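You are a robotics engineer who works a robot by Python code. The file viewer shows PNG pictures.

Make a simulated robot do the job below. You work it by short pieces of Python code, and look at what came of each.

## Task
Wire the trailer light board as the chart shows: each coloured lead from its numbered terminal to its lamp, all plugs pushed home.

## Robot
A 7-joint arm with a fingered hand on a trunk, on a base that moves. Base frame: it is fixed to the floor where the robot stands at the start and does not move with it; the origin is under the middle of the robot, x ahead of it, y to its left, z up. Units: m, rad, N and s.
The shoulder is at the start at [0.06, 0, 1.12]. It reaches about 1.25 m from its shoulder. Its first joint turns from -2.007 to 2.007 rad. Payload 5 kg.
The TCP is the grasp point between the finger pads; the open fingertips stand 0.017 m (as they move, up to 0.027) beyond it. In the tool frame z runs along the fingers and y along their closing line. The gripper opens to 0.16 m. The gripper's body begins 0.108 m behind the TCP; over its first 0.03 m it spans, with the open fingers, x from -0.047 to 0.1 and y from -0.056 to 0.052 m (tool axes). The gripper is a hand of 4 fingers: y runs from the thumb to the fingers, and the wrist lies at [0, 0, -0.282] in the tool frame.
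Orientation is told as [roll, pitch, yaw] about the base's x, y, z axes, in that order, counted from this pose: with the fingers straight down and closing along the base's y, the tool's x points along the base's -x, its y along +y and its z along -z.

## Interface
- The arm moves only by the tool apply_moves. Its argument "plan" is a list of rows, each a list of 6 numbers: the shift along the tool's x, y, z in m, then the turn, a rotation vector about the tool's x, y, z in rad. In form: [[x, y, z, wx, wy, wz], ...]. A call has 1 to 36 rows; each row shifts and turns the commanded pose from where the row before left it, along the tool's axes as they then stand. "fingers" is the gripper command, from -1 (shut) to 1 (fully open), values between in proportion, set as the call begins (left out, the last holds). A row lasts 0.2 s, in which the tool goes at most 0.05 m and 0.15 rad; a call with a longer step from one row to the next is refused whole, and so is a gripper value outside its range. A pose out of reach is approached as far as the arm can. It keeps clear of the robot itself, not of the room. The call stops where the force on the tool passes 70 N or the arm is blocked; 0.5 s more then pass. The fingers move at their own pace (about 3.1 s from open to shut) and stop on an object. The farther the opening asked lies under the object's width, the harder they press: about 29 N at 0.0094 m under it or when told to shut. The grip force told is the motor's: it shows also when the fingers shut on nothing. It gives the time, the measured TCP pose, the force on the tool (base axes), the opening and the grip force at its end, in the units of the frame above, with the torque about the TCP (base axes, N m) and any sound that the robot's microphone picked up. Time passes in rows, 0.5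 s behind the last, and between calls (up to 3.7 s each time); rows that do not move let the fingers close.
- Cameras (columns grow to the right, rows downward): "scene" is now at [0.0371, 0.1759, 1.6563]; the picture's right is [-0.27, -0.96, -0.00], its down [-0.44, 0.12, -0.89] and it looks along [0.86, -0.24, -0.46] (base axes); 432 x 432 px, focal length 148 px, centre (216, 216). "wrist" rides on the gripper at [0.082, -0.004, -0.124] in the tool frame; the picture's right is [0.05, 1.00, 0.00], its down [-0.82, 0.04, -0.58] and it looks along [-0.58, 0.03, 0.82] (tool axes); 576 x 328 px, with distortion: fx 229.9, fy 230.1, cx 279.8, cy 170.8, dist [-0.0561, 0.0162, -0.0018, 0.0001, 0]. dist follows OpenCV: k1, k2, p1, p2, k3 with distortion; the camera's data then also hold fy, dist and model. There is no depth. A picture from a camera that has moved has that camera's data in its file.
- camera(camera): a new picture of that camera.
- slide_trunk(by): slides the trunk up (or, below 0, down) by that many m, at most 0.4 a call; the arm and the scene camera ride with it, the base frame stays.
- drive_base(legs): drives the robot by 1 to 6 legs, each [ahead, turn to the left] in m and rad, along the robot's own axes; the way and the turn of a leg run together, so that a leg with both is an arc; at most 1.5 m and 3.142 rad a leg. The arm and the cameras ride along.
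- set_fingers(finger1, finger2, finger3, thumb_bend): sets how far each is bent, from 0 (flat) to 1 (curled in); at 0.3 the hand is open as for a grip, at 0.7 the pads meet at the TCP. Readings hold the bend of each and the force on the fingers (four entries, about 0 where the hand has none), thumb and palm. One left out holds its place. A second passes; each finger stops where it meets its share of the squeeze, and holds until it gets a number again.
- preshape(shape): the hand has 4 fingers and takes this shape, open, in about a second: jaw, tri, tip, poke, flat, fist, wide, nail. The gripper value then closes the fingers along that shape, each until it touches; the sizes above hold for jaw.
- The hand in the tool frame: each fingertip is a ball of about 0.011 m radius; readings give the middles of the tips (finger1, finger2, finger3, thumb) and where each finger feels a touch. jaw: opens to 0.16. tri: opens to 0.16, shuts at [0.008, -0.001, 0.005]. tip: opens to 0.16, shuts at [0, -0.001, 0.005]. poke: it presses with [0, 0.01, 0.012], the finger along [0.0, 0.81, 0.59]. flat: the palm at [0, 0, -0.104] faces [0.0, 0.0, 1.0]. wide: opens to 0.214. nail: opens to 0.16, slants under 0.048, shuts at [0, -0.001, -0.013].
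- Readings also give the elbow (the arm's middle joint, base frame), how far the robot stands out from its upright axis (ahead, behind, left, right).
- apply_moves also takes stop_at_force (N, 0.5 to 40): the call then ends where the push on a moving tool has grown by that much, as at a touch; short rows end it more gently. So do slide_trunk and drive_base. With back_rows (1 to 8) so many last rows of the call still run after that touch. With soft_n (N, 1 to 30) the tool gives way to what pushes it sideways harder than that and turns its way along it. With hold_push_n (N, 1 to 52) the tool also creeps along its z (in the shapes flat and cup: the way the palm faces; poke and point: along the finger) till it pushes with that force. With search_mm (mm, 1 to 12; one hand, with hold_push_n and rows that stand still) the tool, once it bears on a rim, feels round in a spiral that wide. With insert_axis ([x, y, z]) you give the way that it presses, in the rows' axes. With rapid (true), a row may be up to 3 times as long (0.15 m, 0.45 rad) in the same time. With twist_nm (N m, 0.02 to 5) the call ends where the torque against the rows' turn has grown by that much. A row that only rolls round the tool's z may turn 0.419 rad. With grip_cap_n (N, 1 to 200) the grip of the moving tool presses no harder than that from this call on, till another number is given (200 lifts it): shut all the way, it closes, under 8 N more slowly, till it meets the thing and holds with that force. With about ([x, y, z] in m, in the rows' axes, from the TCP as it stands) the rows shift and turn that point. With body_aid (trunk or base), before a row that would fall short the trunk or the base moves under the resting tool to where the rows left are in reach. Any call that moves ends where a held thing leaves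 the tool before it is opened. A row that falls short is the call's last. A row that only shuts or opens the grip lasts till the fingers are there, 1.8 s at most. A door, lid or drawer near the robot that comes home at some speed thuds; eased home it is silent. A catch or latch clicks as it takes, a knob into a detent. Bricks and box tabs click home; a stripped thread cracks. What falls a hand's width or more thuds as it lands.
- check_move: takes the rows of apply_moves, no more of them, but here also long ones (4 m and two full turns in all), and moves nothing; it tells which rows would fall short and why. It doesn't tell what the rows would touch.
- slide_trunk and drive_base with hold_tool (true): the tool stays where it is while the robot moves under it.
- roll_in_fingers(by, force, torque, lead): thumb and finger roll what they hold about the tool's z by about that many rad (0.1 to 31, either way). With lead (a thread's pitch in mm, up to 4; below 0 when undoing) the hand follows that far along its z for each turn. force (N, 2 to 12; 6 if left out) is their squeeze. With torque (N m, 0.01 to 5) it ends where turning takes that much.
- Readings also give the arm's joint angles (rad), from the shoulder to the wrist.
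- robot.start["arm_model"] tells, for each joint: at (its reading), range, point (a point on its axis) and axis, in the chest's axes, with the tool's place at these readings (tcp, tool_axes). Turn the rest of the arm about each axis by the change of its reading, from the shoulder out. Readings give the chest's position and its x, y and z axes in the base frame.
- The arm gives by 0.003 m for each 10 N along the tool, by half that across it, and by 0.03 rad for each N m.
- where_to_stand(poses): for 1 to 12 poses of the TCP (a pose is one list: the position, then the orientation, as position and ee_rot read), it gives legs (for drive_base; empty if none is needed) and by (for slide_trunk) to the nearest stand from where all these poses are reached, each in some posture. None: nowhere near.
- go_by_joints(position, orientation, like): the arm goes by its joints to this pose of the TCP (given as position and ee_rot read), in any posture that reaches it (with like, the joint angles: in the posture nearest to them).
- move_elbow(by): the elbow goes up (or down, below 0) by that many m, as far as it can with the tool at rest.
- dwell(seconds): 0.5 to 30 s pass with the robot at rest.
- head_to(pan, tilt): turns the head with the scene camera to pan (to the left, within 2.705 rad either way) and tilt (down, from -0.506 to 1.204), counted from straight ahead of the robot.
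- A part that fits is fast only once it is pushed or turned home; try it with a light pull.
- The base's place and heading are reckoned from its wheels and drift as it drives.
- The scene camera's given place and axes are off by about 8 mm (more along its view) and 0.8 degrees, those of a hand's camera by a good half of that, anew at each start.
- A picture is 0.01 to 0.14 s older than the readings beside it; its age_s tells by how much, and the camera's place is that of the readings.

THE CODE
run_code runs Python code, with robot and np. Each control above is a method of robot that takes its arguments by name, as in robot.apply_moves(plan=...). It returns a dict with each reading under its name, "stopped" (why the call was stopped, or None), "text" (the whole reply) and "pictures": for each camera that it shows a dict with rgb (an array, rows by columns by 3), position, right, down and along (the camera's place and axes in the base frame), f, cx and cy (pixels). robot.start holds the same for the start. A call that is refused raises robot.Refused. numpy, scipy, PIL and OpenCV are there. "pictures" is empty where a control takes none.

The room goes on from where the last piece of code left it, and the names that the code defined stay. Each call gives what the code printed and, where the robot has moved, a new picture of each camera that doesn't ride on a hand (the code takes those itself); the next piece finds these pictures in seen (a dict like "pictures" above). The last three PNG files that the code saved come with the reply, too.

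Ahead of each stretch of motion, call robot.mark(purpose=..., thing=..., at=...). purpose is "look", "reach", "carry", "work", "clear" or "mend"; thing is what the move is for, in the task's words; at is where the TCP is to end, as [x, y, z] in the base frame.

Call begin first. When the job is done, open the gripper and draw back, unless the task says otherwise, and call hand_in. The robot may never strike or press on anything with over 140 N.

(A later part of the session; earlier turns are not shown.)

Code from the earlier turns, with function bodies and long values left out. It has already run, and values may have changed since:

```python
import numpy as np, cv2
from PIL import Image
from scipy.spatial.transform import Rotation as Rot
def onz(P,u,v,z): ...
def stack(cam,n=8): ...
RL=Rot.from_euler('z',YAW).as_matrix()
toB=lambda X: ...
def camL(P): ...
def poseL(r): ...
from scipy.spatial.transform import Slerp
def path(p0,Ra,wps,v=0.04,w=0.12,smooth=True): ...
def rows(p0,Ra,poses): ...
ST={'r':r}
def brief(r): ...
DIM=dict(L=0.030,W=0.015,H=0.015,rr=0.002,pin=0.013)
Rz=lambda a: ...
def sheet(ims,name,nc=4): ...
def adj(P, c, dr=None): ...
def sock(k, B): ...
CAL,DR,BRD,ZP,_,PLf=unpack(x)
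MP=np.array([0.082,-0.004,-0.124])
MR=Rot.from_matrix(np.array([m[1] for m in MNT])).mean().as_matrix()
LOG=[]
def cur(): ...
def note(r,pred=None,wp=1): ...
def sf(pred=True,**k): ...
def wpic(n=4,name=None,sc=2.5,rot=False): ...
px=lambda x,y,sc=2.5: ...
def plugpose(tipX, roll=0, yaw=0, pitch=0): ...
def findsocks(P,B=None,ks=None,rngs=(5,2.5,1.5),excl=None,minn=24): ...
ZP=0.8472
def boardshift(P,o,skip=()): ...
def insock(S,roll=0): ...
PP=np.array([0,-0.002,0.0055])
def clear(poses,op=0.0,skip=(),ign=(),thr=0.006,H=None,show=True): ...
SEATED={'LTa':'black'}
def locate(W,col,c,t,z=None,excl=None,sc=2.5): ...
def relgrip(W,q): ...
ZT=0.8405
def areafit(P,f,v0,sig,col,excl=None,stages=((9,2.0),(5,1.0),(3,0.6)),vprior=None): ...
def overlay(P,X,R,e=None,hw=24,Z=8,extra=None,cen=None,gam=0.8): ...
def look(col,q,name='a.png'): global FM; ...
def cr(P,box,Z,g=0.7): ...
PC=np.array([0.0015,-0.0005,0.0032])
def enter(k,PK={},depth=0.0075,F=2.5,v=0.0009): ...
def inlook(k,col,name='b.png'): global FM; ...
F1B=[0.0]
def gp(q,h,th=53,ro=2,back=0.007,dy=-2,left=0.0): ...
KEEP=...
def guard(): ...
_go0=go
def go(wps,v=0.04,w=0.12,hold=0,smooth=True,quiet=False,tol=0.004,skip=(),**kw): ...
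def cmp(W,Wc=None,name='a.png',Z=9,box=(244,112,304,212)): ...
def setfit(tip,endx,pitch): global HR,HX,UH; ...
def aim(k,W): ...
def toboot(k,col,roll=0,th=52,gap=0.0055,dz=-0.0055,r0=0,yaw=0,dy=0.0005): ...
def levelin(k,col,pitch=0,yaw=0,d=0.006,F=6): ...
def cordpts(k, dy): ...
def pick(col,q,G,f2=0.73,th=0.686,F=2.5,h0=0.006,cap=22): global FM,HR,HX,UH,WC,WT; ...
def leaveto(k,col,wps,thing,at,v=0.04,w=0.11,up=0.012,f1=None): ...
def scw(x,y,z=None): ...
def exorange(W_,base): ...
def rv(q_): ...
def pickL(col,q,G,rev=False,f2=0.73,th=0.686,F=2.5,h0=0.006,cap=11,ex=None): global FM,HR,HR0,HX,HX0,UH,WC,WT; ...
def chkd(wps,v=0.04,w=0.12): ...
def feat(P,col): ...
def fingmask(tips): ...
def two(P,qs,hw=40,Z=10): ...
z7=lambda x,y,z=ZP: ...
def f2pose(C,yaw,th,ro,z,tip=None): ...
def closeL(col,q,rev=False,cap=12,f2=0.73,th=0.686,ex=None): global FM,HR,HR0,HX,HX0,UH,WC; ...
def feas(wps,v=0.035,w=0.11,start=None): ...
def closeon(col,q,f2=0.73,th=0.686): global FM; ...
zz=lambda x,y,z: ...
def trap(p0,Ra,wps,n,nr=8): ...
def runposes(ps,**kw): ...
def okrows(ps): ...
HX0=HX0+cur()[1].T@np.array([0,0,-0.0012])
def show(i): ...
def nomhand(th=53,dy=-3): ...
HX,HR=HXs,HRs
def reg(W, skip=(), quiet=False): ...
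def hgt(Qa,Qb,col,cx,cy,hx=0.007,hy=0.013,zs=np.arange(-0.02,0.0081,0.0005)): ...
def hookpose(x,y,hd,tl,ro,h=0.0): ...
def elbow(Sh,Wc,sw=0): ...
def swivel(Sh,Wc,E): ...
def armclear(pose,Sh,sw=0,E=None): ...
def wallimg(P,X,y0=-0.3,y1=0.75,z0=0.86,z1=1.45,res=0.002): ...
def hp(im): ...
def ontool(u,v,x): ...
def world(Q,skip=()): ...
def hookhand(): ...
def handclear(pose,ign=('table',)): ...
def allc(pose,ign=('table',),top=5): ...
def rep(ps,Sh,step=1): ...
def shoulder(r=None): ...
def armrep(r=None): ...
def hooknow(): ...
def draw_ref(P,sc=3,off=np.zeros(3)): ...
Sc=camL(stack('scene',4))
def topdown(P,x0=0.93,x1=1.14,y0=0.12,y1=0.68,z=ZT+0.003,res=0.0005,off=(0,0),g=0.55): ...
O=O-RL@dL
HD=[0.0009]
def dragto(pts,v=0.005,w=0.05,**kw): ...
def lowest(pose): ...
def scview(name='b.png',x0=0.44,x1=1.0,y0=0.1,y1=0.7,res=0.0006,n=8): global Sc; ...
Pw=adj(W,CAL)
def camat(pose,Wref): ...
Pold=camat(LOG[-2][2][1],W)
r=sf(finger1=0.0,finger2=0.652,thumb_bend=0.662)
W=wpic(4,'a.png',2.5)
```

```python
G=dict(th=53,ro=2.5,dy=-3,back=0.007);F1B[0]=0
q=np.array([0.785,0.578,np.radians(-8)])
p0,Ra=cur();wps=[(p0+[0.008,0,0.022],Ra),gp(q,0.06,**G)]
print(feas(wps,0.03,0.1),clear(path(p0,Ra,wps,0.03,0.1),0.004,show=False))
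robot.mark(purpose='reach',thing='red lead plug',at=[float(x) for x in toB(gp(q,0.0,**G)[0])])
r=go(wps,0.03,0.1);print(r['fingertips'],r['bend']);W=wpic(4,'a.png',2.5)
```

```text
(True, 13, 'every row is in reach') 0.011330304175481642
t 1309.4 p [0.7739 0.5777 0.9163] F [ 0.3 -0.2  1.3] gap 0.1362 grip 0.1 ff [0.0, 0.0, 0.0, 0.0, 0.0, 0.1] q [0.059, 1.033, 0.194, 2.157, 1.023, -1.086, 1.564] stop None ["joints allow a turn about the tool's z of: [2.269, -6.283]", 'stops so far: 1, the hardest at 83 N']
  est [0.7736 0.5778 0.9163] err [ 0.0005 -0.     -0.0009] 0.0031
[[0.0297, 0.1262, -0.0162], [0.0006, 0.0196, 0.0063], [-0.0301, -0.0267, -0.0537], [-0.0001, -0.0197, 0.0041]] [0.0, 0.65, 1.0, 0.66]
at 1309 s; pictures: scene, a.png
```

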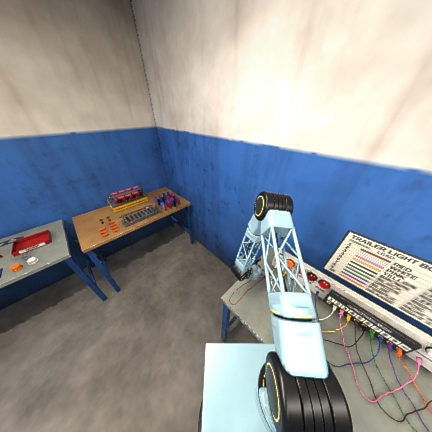

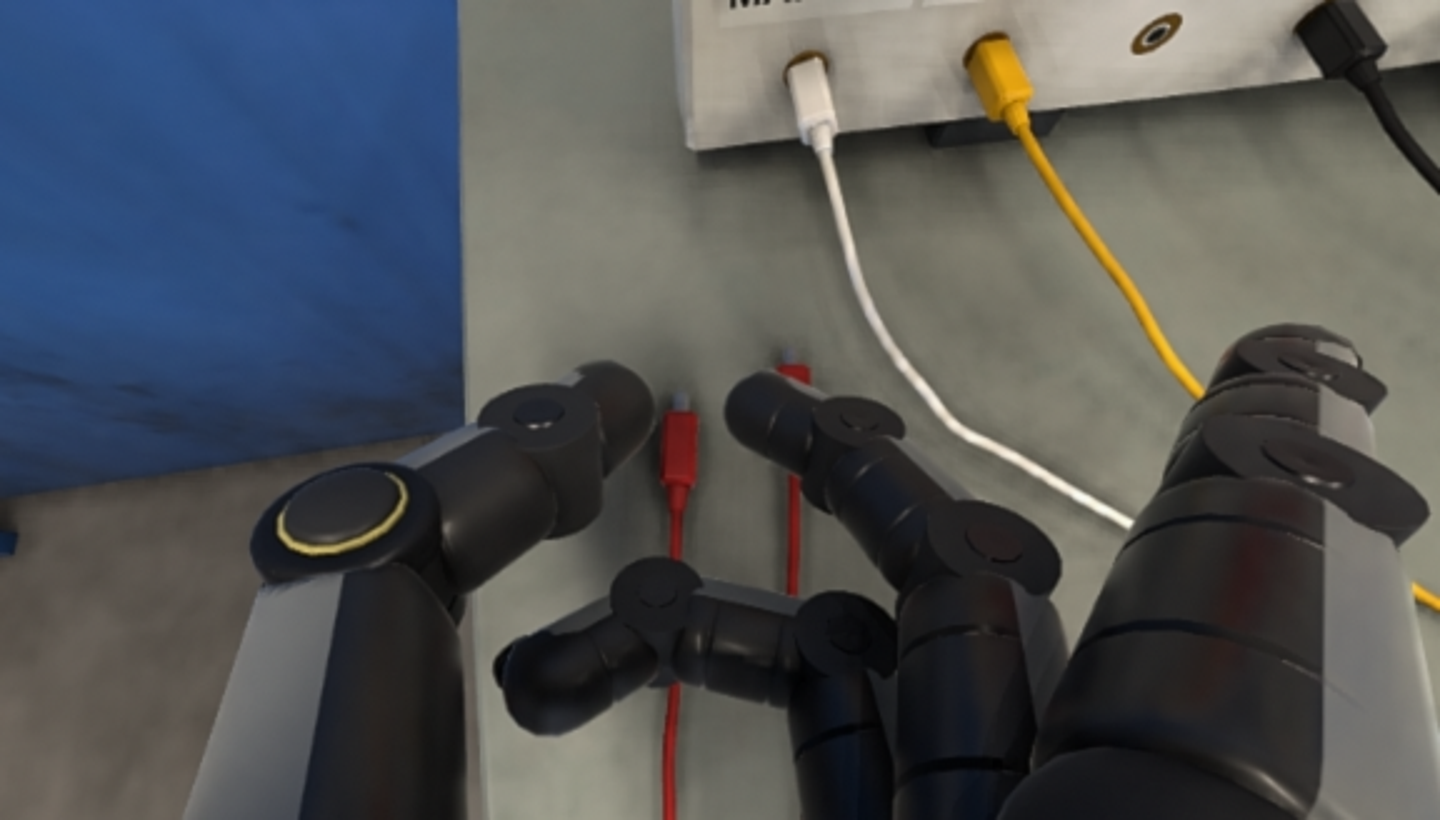

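```python
print(SEATED, list(globals().get('COL',{}).keys()) if 'COL' in globals() else '')
FM=fingmask(ST['r']['fingertips']);W=wpic(6)
q,im=locate(W,'red',(680,450),(681,395),excl=FM);print(q,np.degrees(q[2]));relgrip(W,q)
Pw=adj(W,CAL);print('inner front',onz(Pw,*px(793,367),ZP+0.005).round(4),'inner cord',onz(Pw,*px(794,500),ZT+0.003).round(4),onz(Pw,*px(792,590),ZT+0.003).round(4))
o=findsocks(Pw,ks=['LS'],rngs=(9,4,2,1.5));print(o)
if o:print(boardshift(Pw,o))
print('ring by eye',onz(Pw,*px(1157,35),BRD[2])-sock('LS',BRD),BRD)
for uv in[(695,150),(930,127),(1200,93),(1435,64)]:print('bottom edge',onz(Pw,*px(*uv),0.862).round(4))
for uv in[(458,5),(466,410),(485,800)]:print('left edge',onz(Pw,*px(*uv),ZT).round(4))
Image.fromarray(im).save('a.png')
```

```text
{'LTa': 'black', '10': 'orange', 'RS': 'orange', '9': 'purple', 'RM': 'purple', 'FOG': 'blue', '8': 'blue', '7': 'green', 'RTu': 'green', 'RTa': 'brown', '6': 'black', 'LTu': 'yellow', 'LM': 'white', '5': 'brown', '4': 'yellow', 'REV': 'pink', '3': 'pink', '2': 'white'} 
red [0.787  0.5811] -11.3 rms 0.07 dil 0.08
[ 0.787   0.5811 -0.1967] -11.270157404900958
pinch: ahead, left, above table mm [-8.2 -3.3 71.7] hand yaw 0.4
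inner front [0.8103 0.5338 0.8522] inner cord [0.7615 0.5425 0.8435] [0.73   0.5499 0.8435]
{'LS': (array([461.9088,  13.3964]), np.float64(0.007914764210429408), np.int64(64), np.float64(0.4028107050530204))}
(array([-0.0013,  0.0059,  0.    ]), array([[-0.0013,  0.0059,  0.    ]]))
ring by eye [-0.0015  0.0056  0.    ] [ 0.9093  0.0078  0.8952  0.0013  0.0219  0.2201 -0.    ]
bottom edge [0.9102 0.5556 0.862 ]
bottom edge [0.9068 0.4537 0.862 ]
bottom edge [0.9082 0.3253 0.862 ]
bottom edge [0.9061 0.2121 0.862 ]
left edge [1.0505 0.6618 0.8405]
left edge [0.8182 0.663  0.8405]
left edge [0.6794 0.6633 0.8405]
at 1309 s; pictures: a.png
```

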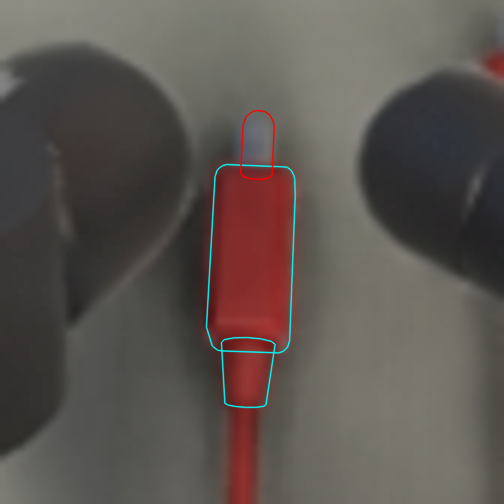

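```python
def reframe(d,a=0.0,c=None):
    global O,RL
    c=np.array(sock('LS',BRD) if c is None else c)*[1,1,0];d=np.array([d[0],d[1],0.]);RLn=RL@Rz(a).T
    O=O+RL@c-RLn@(c+d);RL=RLn;KEEP['O']=O.copy();KEEP['RL']=RL.copy()
    p_,R_=ST['est'];ST['est']=(Rz(a)@(p_-c)+c+d,Rz(a)@R_);guard();print('est',ST['est'][0],'meas',poseL(ST['r'])[0])
reframe((0.001,-0.005),0.005)
q=np.array([0.7869,0.5755,np.radians(-11)]);W,q=look('red',q)
print(boardshift(adj(W,CAL),findsocks(adj(W,CAL),ks=['LS'],rngs=(6,3,1.5))))
for h_ in(0.006,0.0):
    P_=gp(q,h_,**G);print(h_,clear([P_],0.004,show=False))
S=sock('LS',BRD);print(S)
```

```text
est [0.7736 0.5722 0.9163] meas [0.7738 0.572  0.9163]
red [0.7869 0.5754] -11.0 rms 0.07 dil 0.08
pinch: ahead, left, above table mm [-8.2 -3.3 71.7] hand yaw 0.4
(array([-0.0003,  0.0009,  0.    ]), array([[-0.0003,  0.0009,  0.    ]]))
0.006 0.0062428353510477486
0.0 0.00024283535104774323
[0.9088 0.3679 0.8952]
at 1309 s; pictures: a.png
```

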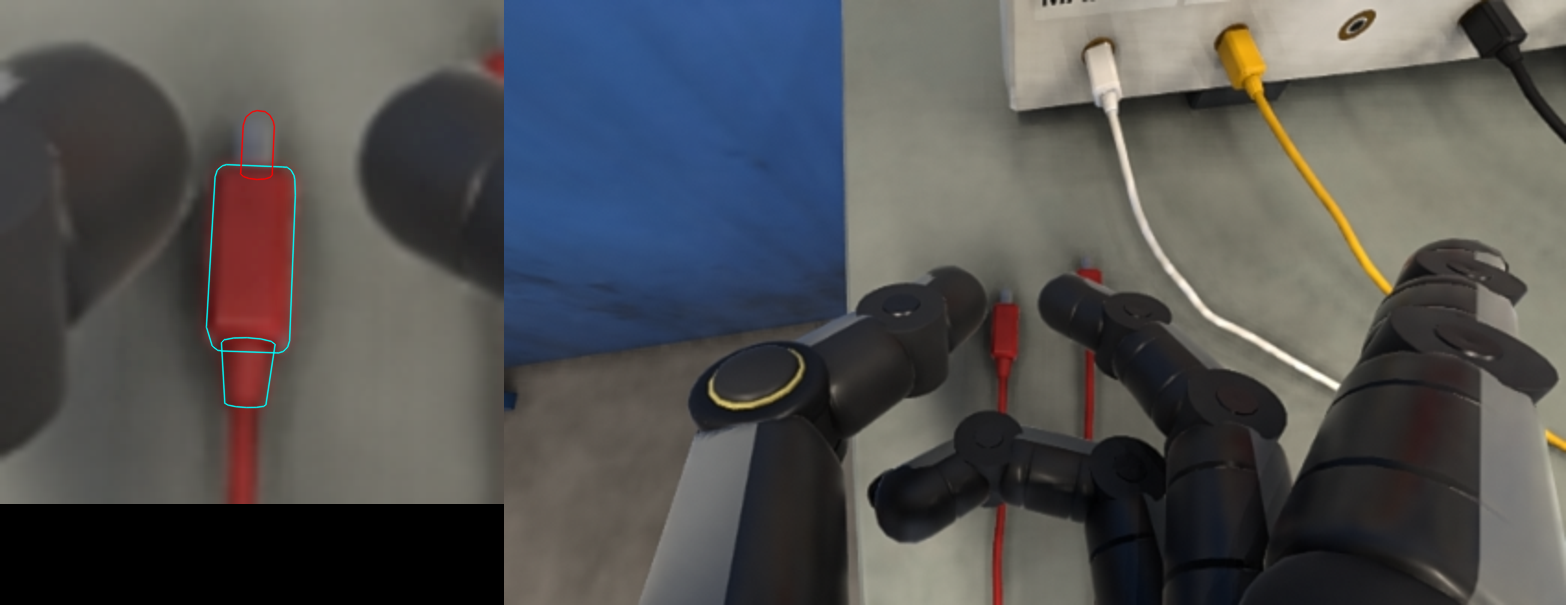

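```python
qo=q.copy();q=np.array([0.7958,0.5313,np.radians(-11.5)])
robot.mark(purpose='reach',thing='red lead plug for terminal 1',at=[float(x) for x in toB(gp(q,0.0,**G)[0])])
r=sf(thumb_bend=0.652)
r=go([gp(q,0.03,**G)],0.02,0.1);print(r['fingertips'],PP,DIM)
W,q=look('red',q)
```

```text
t 1310.2 p [0.7737 0.5723 0.9163] F [-0.6 -0.1  0.1] gap 0.1383 grip 0.1 ff [0.1, 0.0, 0.1, 0.0, 0.1, 0.0] q [0.059, 1.033, 0.194, 2.157, 1.023, -1.086, 1.564] stop None ['mean force: [-0.04, -0.35, -0.05]', 'stops so far: 1, the hardest at 83 N']
   [[0.0297, 0.1262, -0.0162], [0.0006, 0.0196, 0.0063], [-0.0301, -0.0267, -0.0537], [0.0003, -0.0212, 0.0039]] [0.0, 0.65, 1.0, 0.65]
t 1311.7 p [0.7833 0.53   0.8883] F [-0.3 -0.1  0.1] gap 0.1383 grip 0.1 ff [0.0, 0.0, 0.0, 0.0, 0.1, 0.0] q [0.093, 1.094, 0.168, 2.149, 1.009, -1.108, 1.627] stop None ["joints allow a turn about the tool's z of: [2.269, -6.283]", 'stops so far: 1, the hardest at 83 N']
  est [0.7839 0.5313 0.8874] err [-0.0009 -0.0017  0.0011] 0.0038
[[0.0297, 0.1262, -0.0162], [0.0006, 0.0196, 0.0063], [-0.0301, -0.0267, -0.0537], [0.0003, -0.0212, 0.0039]] [ 0.     -0.002   0.0055] {'L': 0.026, 'W': 0.0124, 'H': 0.0118, 'rr': 0.002, 'pin': 0.0107}
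red [0.7985 0.5299] -10.8 rms 0.09 dil 0.07
pinch: ahead, left, above table mm [-10.3   0.3  43.1] hand yaw -3.7
at 1312 s; pictures: scene, a.png
```

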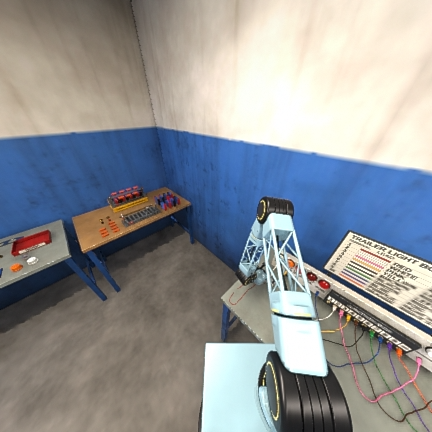

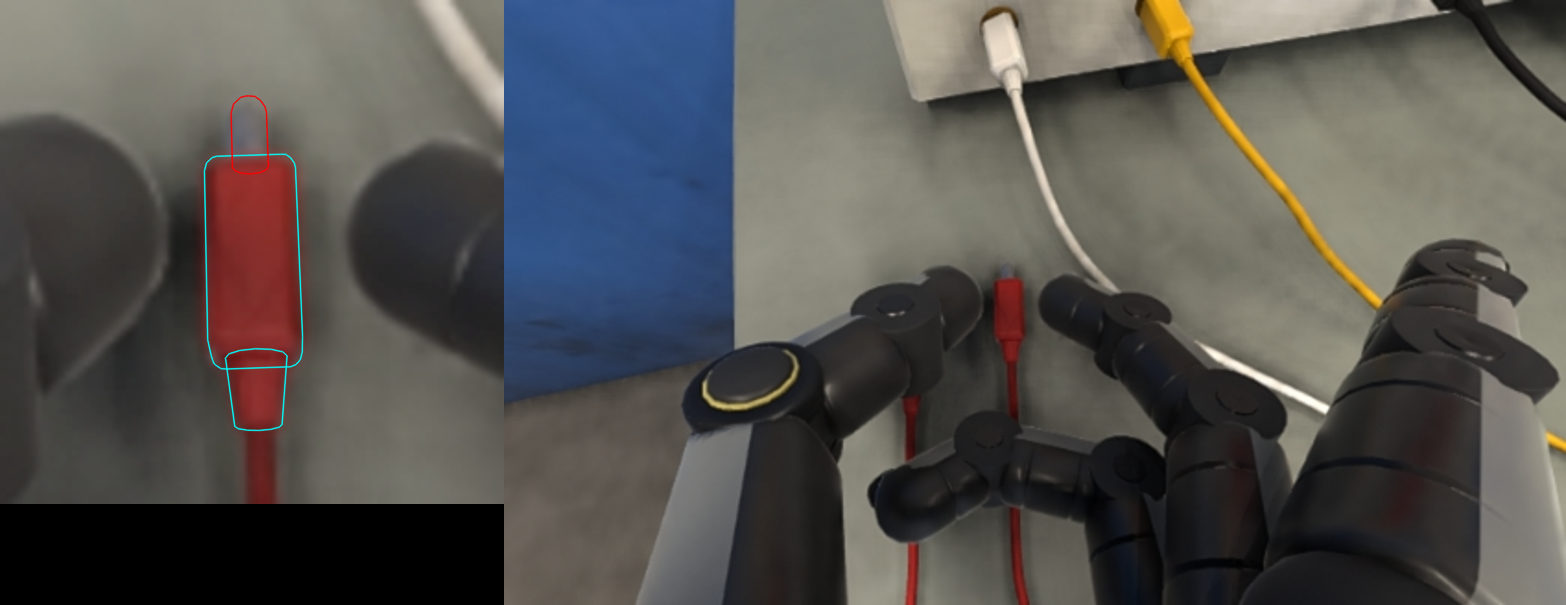

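```python
print(HX,HR,HX0)
k='1';col='red';S=sock(k,BRD);PK=dict(roll=-17,pitch=1)
def carry1(p0,Ra):
    Pf=plugpose(S-[0.016,0,0],**PK);Pm=plugpose(S-[0.075,-0.02,-0.02],**PK)
    Rm=Slerp([0,1],Rot.from_matrix([Ra,Pf[1]]))
    return [(p0+[-0.004,0,0.02],Ra),(p0+[-0.012,-0.04,0.06],Rm(0.2).as_matrix()),Pm,(Pf[0]+[-0.025,0.002,0.004],Pf[1]),Pf]
P0=gp(q,0,**G);wps=carry1(*P0);ps=path(*P0,wps,0.028,0.1);print(len(ps),clear(ps[2:],0.004))
print(okrows(path(*cur(),[P0],0.03,0.1)+ps))
for P_ in ps[::3]:print(P_[0].round(3),np.linalg.norm(P_[0]-0.282*P_[1][:,2]-shoulder()).round(3))
```

```text
[-0.0024 -0.0002  0.0124] [[ 0.6661 -0.0615  0.7433]
 [-0.0447 -0.9982 -0.0428]
 [ 0.7446 -0.0048 -0.6674]] [-0.0017 -0.0009  0.0139]
clearance mm {'f2/plugs': (5.4, 16)}
19 0.005384066762919278
(True, 'every row is in reach')
[0.785 0.53  0.866] 0.542
[0.775 0.486 0.917] 0.484
[0.776 0.408 0.919] 0.44
[0.778 0.329 0.921] 0.405
[0.779 0.25  0.923] 0.384
[0.79  0.178 0.92 ] 0.387
[0.84  0.163 0.904] 0.437
at 1312 s; pictures: scene
```

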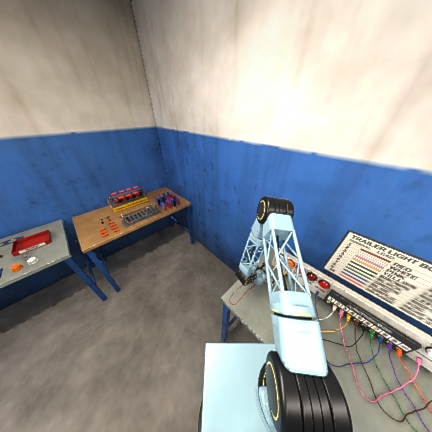

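```python
q,r=pick('red',q,G,h0=0.006)
```

```text
red [0.799  0.5298] -10.6 rms 0.12 dil 0.18
pinch: ahead, left, above table mm [-7.2  1.  19.8] hand yaw -3.6
touch 12.9 [0.0, 0.6, 0.1, 0.0, 0.0, 0.0] [ 0.2 -0.1  1.1]
t 1315.8 p [0.7862 0.5311 0.8571] F [0.1 0.8 2.5] gap 0.1331 grip 8.0 ff [0.0, 7.5, 0.0, 0.0, 8.6, 0.1] q [0.096, 1.155, 0.157, 2.115, 0.958, -1.112, 1.655] stop None ['mean force: [-0.15, 0.12, 1.41]', 'touch: [-, [-0.001, 0.0055, 0.0066], -, [-0.0013, -0.0062, 0.0059]]', 'stops so far: 1, the hardest at 83 N']
   [[0.0297, 0.1262, -0.0162], [-0.0006, 0.0142, 0.0057], [-0.0301, -0.0267, -0.0537], [0.0005, -0.0171, 0.0048]] [0.0, 0.69, 1.0, 0.69]
pinch: ahead, left, above table mm [-8.   1.1 13.2] hand yaw 0.0
red [0.7998 0.529 ] -13.6 rms 0.11 dil 0.04
ends [275.7 126.3] [273.3 190. ] len 63.82 slide,side [-0.4 -0. ] yaw,pitch [ 0.1 -1.6]
at 1316 s; pictures: scene, a.png
```

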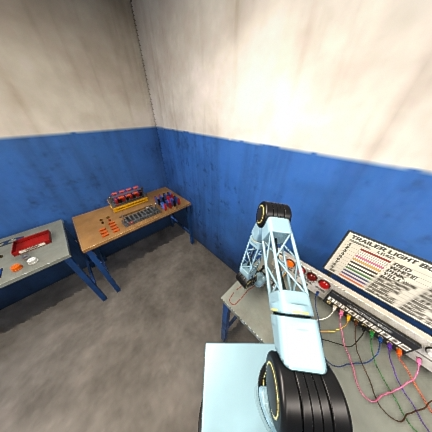

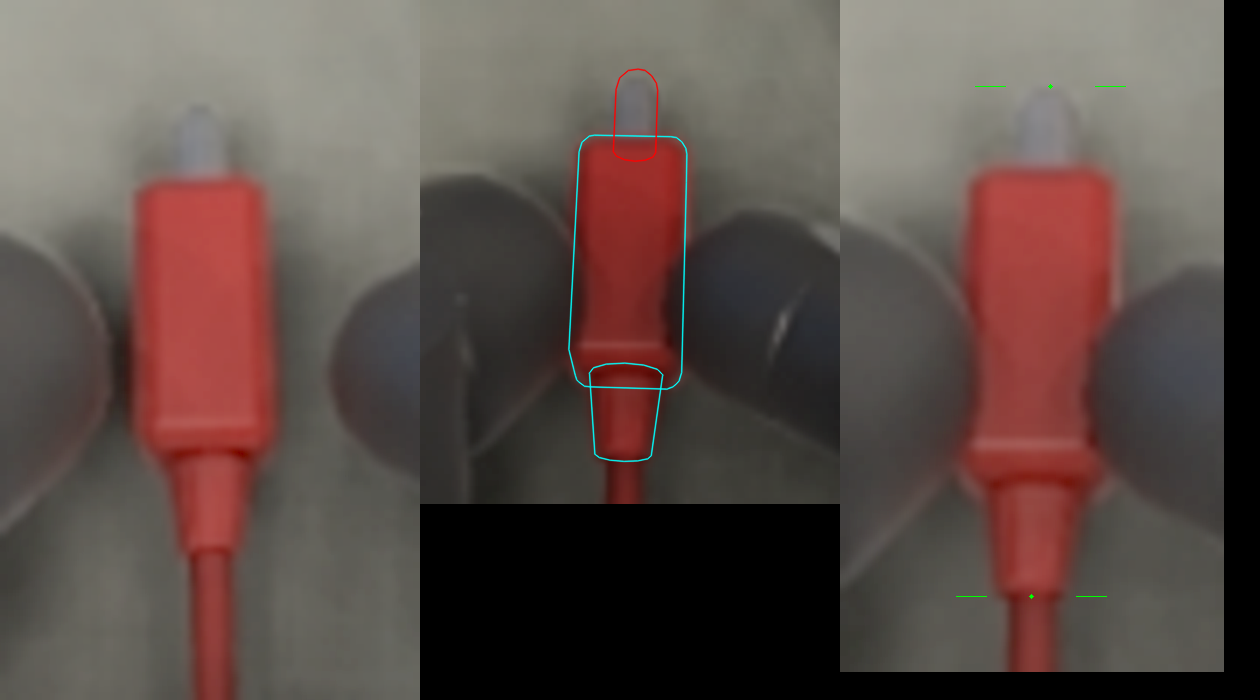

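```python
wps=carry1(*cur());ps=path(*cur(),wps,0.026,0.1);ok=okrows(ps);print(len(ps),ok,clear(ps[2:],0.004));assert ok[0]
robot.mark(purpose='carry',thing='red lead plug to terminal 1',at=[float(x) for x in toB(plugpose(S+[0.005,0,0],**PK)[0])])
r=robot.apply_moves(plan=rows(*cur(),ps));note(r,ps[-1] if (not r['stopped'] and np.linalg.norm(poseL(r)[0]-ps[-1][0])<0.004) else None,1);brief(r);print(r['fingertips'])
W=wpic(6,'b.png');Pw=adj(W,CAL);o=findsocks(Pw,ks=['1','LS'],rngs=(7,4,2,1.5));print(o)
if o:print(boardshift(Pw,o))
cmp(W)
```

```text
clearance mm {'f2/plugs': (4.6, 17)}
20 (True, 'every row is in reach') 0.004649336375928249
t 1320.2 p [0.837  0.1615 0.906 ] F [-0.3  0.3  0.7] gap 0.1322 grip 7.9 ff [0.0, 8.1, 0.0, 0.0, 7.8, 0.0] q [0.464, 1.171, -0.354, 2.4, 0.112, -1.318, 1.709] stop None ['touch: [-, [-0.0007, 0.0069, 0.0059], -, [-0.0024, -0.0056, 0.0072]]', "joints allow a turn about the tool's z of: [2.793, -2.618]", 'stops so far: 1, the hardest at 83 N']
[[0.0291, 0.1272, -0.0159], [0.0007, 0.015, 0.0057], [-0.0301, -0.0267, -0.0537], [-0.0005, -0.0156, 0.0037]]
{'1': (array([272.5839, 113.6309]), np.float64(0.009581437728108828), np.int64(64), np.float64(0.1964420339644255))}
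(array([-0.0005,  0.0005,  0.    ]), array([[-0.0005,  0.0005,  0.    ]]))
at 1320 s; pictures: scene, b.png, a.png
```

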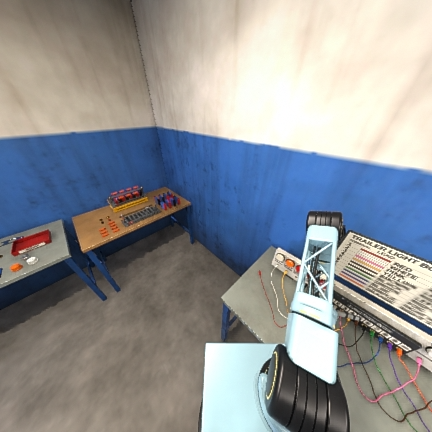

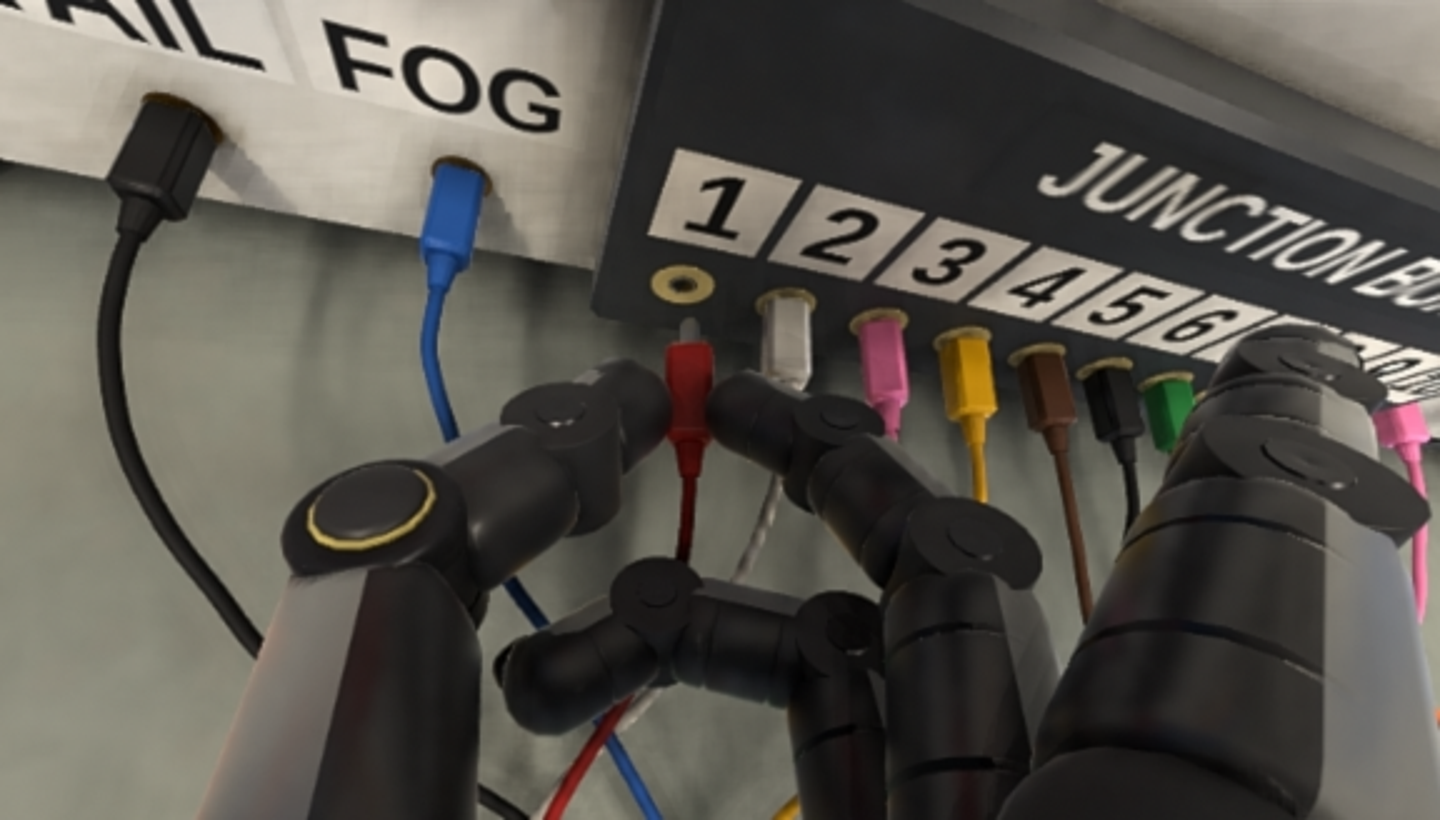

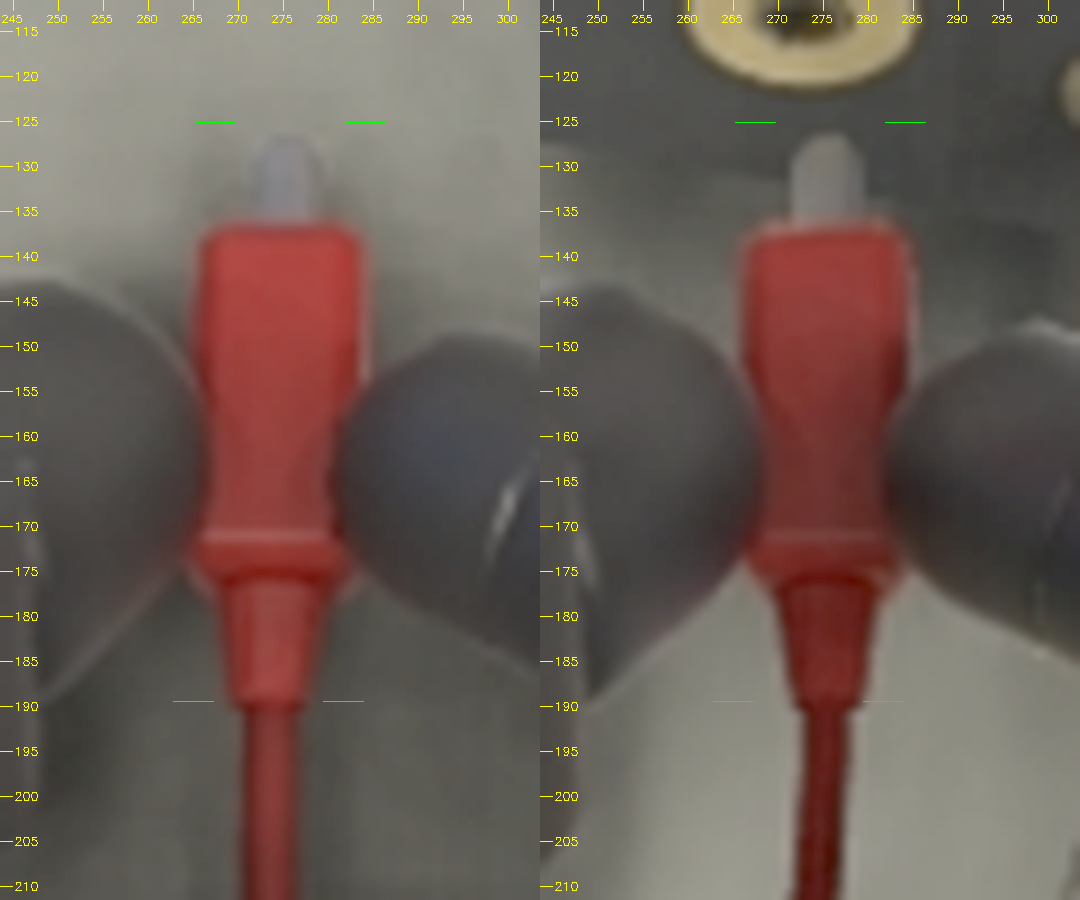

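```python
setfit(np.array([275.7,126.4]),275.6,0.0);aim(k,W)
robot.mark(purpose='work',thing='red lead plug into terminal 1',at=[float(x) for x in toB(plugpose(S+[0.0107,0,0],**PK)[0])])
r=enter(k,PK,depth=0.0065,F=3.5);o_=inlook(k,col);cmp(o_[0])
```

```text
slide,side [-1.2 -1. ] yaw 1.9 (array([275.7, 126.4]), array([275.6   , 191.0098]))
few rings ['1']
reg ['1'] res 0.01 shift mm [ 0.3 -0.4  0.3]
tip-socket mm [-13.1  -1.8   3.5] yaw,pitch [2.1 2.2] tilt 57.0
stopped [-1.  -0.8 -0.4] [0.0, 8.5, 0.1, 0.0, 7.9, 0.1] tip [ 0.9  1.  -0.5] ['touch: [-, [-0.0009, 0.0072, 0.0063], -, [-0.0019, -0.0055, 0.0062]]']
few rings ['1']
1 gap 8.2 yaw -0.6 pitch 0.4 boot-socket [-44.8   0.4  -0.3] rigid tip [1.9 0.5 0.3] boot moved px [-0.  -0.8] rings 1
at 1324 s; pictures: scene, b.png, a.png
```

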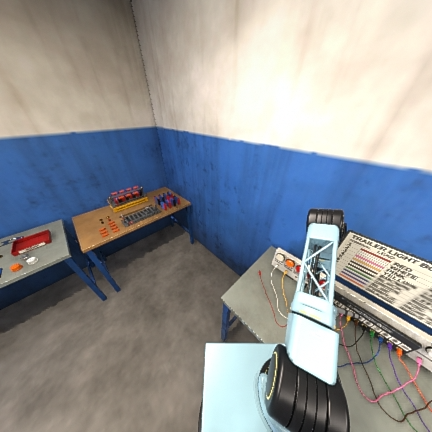

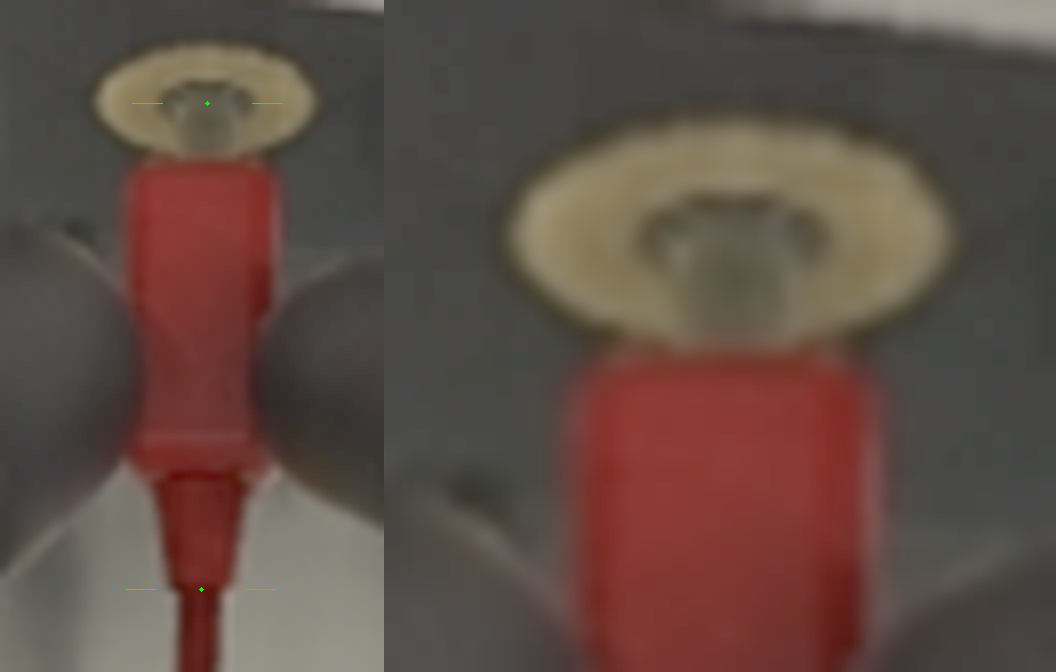

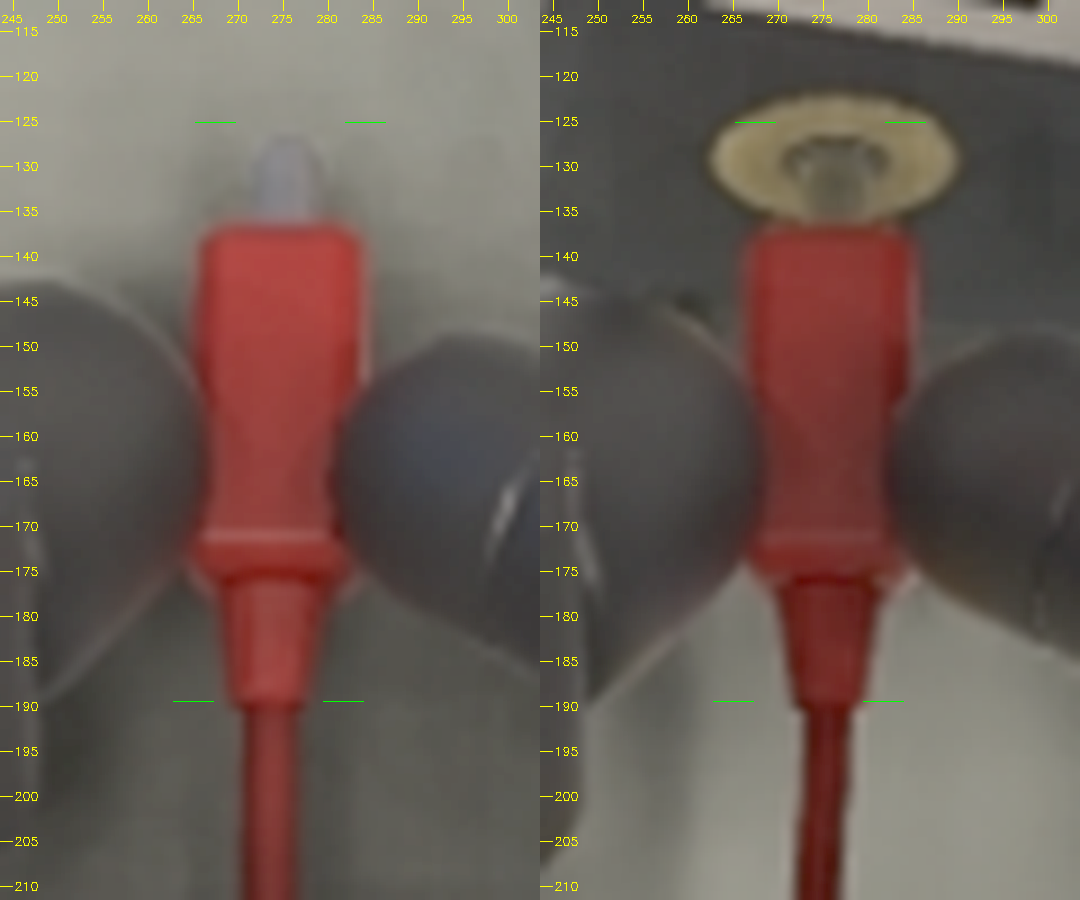

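```python
r,gap=levelin(k,col,0,0,0.005,5)
```

```text
stopped [-2.5  0.9  1.1] [0.0, 8.6, 0.1, 0.0, 8.1, 0.1] ['touch: [-, [-0.0013, 0.0072, 0.0057], -, [-0.0017, -0.0057, 0.0057]]']
few rings ['1']
1 gap 7.2 yaw -0.2 pitch 0.9 boot-socket [-43.8   0.1  -0.7] rigid tip [ 3.1  0.4 -0.1] boot moved px [ 0.1 -0.6] rings 1
at 1325 s; pictures: scene, b.png
```

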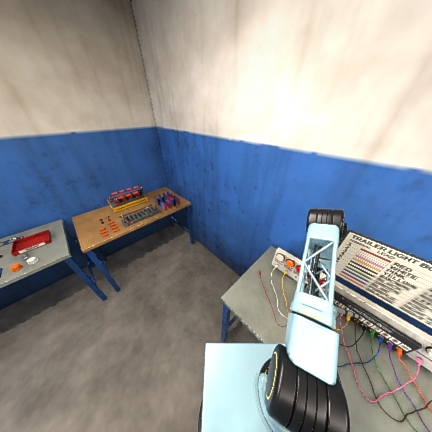

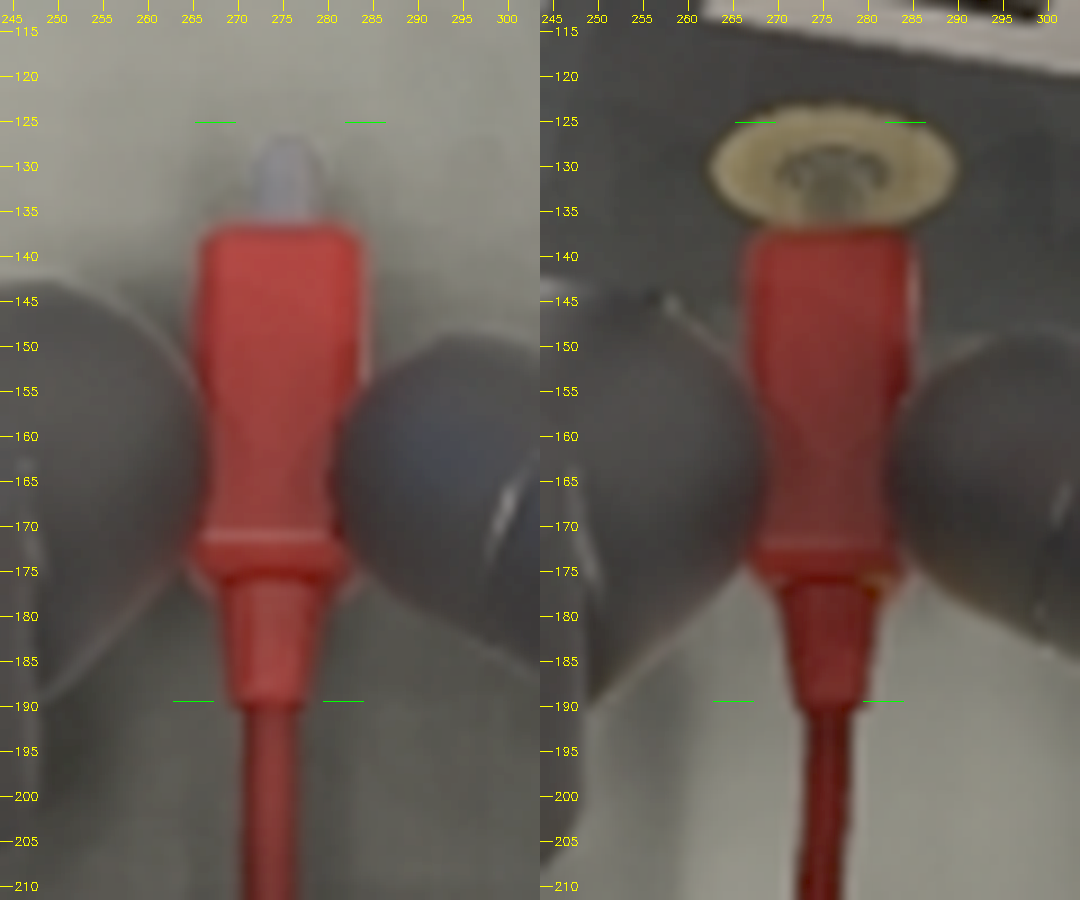

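```python
r,gap=levelin(k,col,0,0,0.004,4.5)
if gap<0.0076:
    r0=-17;v=toboot(k,col,roll=-24,yaw=0,gap=gap,dz=-0.0035,r0=r0);print(ST['r']['fingertips'])
```

```text
stopped [-0.7 -1.9  0.2] [0.0, 4.6, 0.1, 0.0, 2.4, 0.1] ['touch: [-, [-0.0009, 0.0033, 0.0051], -, [-0.0028, -0.0101, 0.0044]]']
few rings ['1']
1 gap 2.8 yaw 6.5 pitch 0.3 boot-socket [-39.1  -4.5  -0.2] rigid tip [4.3 0.3 0.4] boot moved px [ 6.6 -5.2] rings 1
[ 0.4 -0.6  1.4] [0.1, 0.0, 0.0, 0.1, 0.1, 0.1] 0.66 0.639
few rings ['1']
1 gap 3.8 yaw,pitch,roll [  4.4  26.8 -13.6] side 0.6 rms 0.1 dil 0.3 PC-S [-37.6   0.6  -3.7] rings 1
[[0.0291, 0.1272, -0.0159], [0.0001, 0.0177, 0.0059], [-0.0301, -0.0267, -0.0537], [0.0005, -0.0263, 0.0041]]
at 1329 s; pictures: scene, b.png, a.png
```

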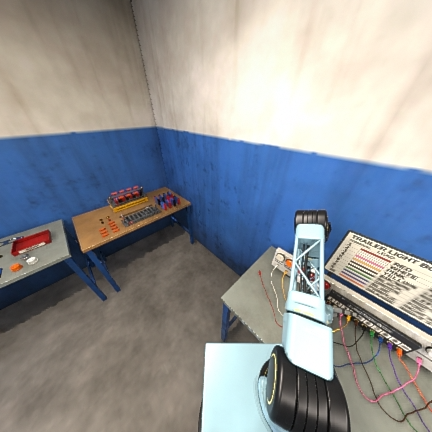

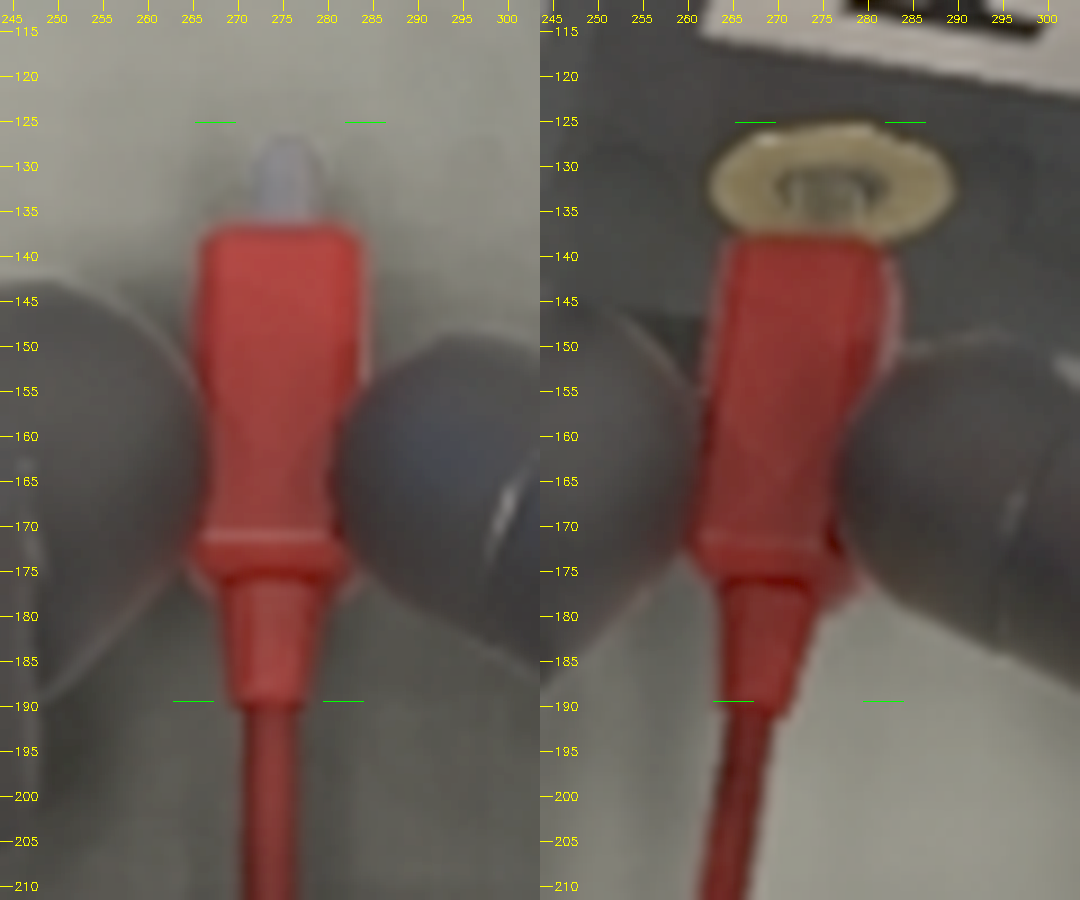

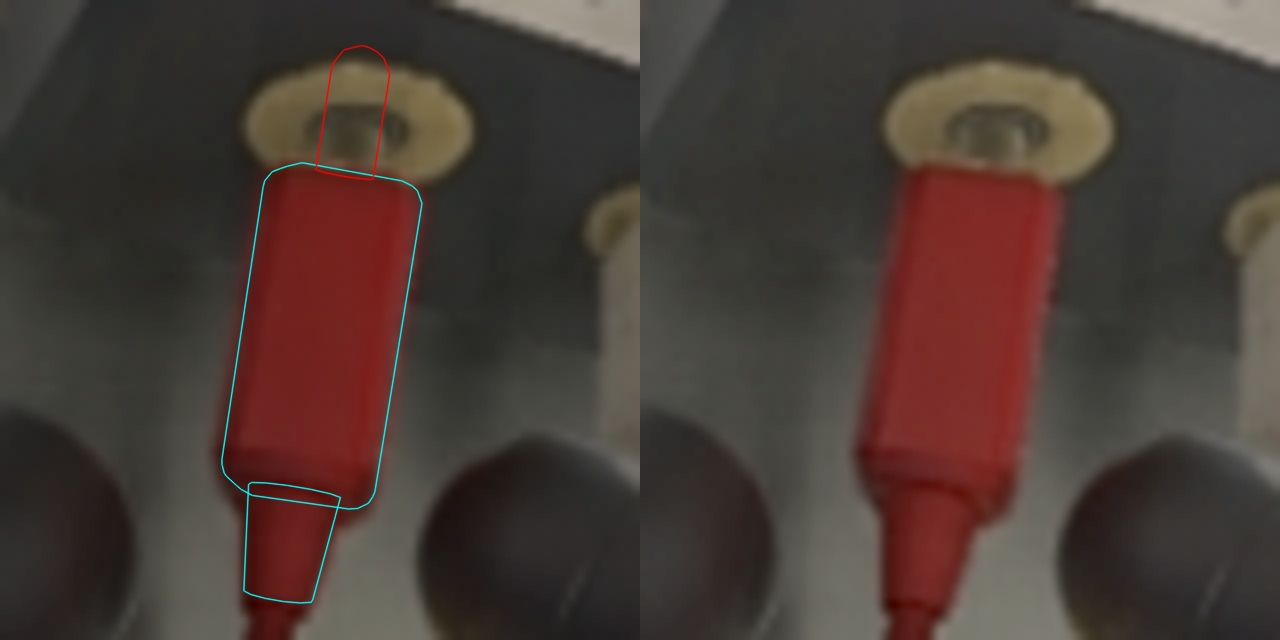

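```python
print(PC)
FM=fingmask(ST['r']['fingertips']);W=wpic(8);Q,pose,o=reg(W,quiet=True);ims=[]
for init in([0.006,-0.1,0.1,0,0,0],[0.0065,-0.08,0.05,0.1,0,0],[0.005,-0.08,0.25,0,0,0]):
    fS=insock(S,-17);v,rms,dl=areafit(Q,fS,np.array(init,float),[.005,.15,.12,.25,.0003,.0002],col,FM)
    print('gap',(v[0]*1000).round(1),'ypr',(np.degrees(v[1:4])+[0,0,-17]).round(1),'side',(v[4:]*1000).round(1),rms,dl)
    X,R_=fS(v);ims.append(overlay(Q,X,R_,hw=44,Z=6))
sheet(ims,'a.png');Image.fromarray(cr(W,(200,90,360,240),7,0.6)).save('b.png')
```

```text
[ 0.0015 -0.0005  0.0032]
few rings ['1']
gap 3.8 ypr [  4.4  26.9 -13.7] side [ 0.6 -0.1] 0.09428295346905345 0.3117689143827785
gap 3.8 ypr [  4.3  26.7 -13.6] side [ 0.6 -0.1] 0.09617498286648707 0.30541995069345246
gap 3.8 ypr [  4.5  27.2 -13.9] side [ 0.6 -0.1] 0.08902565233929462 0.3281058663984675
at 1329 s; pictures: a.png, b.png
```

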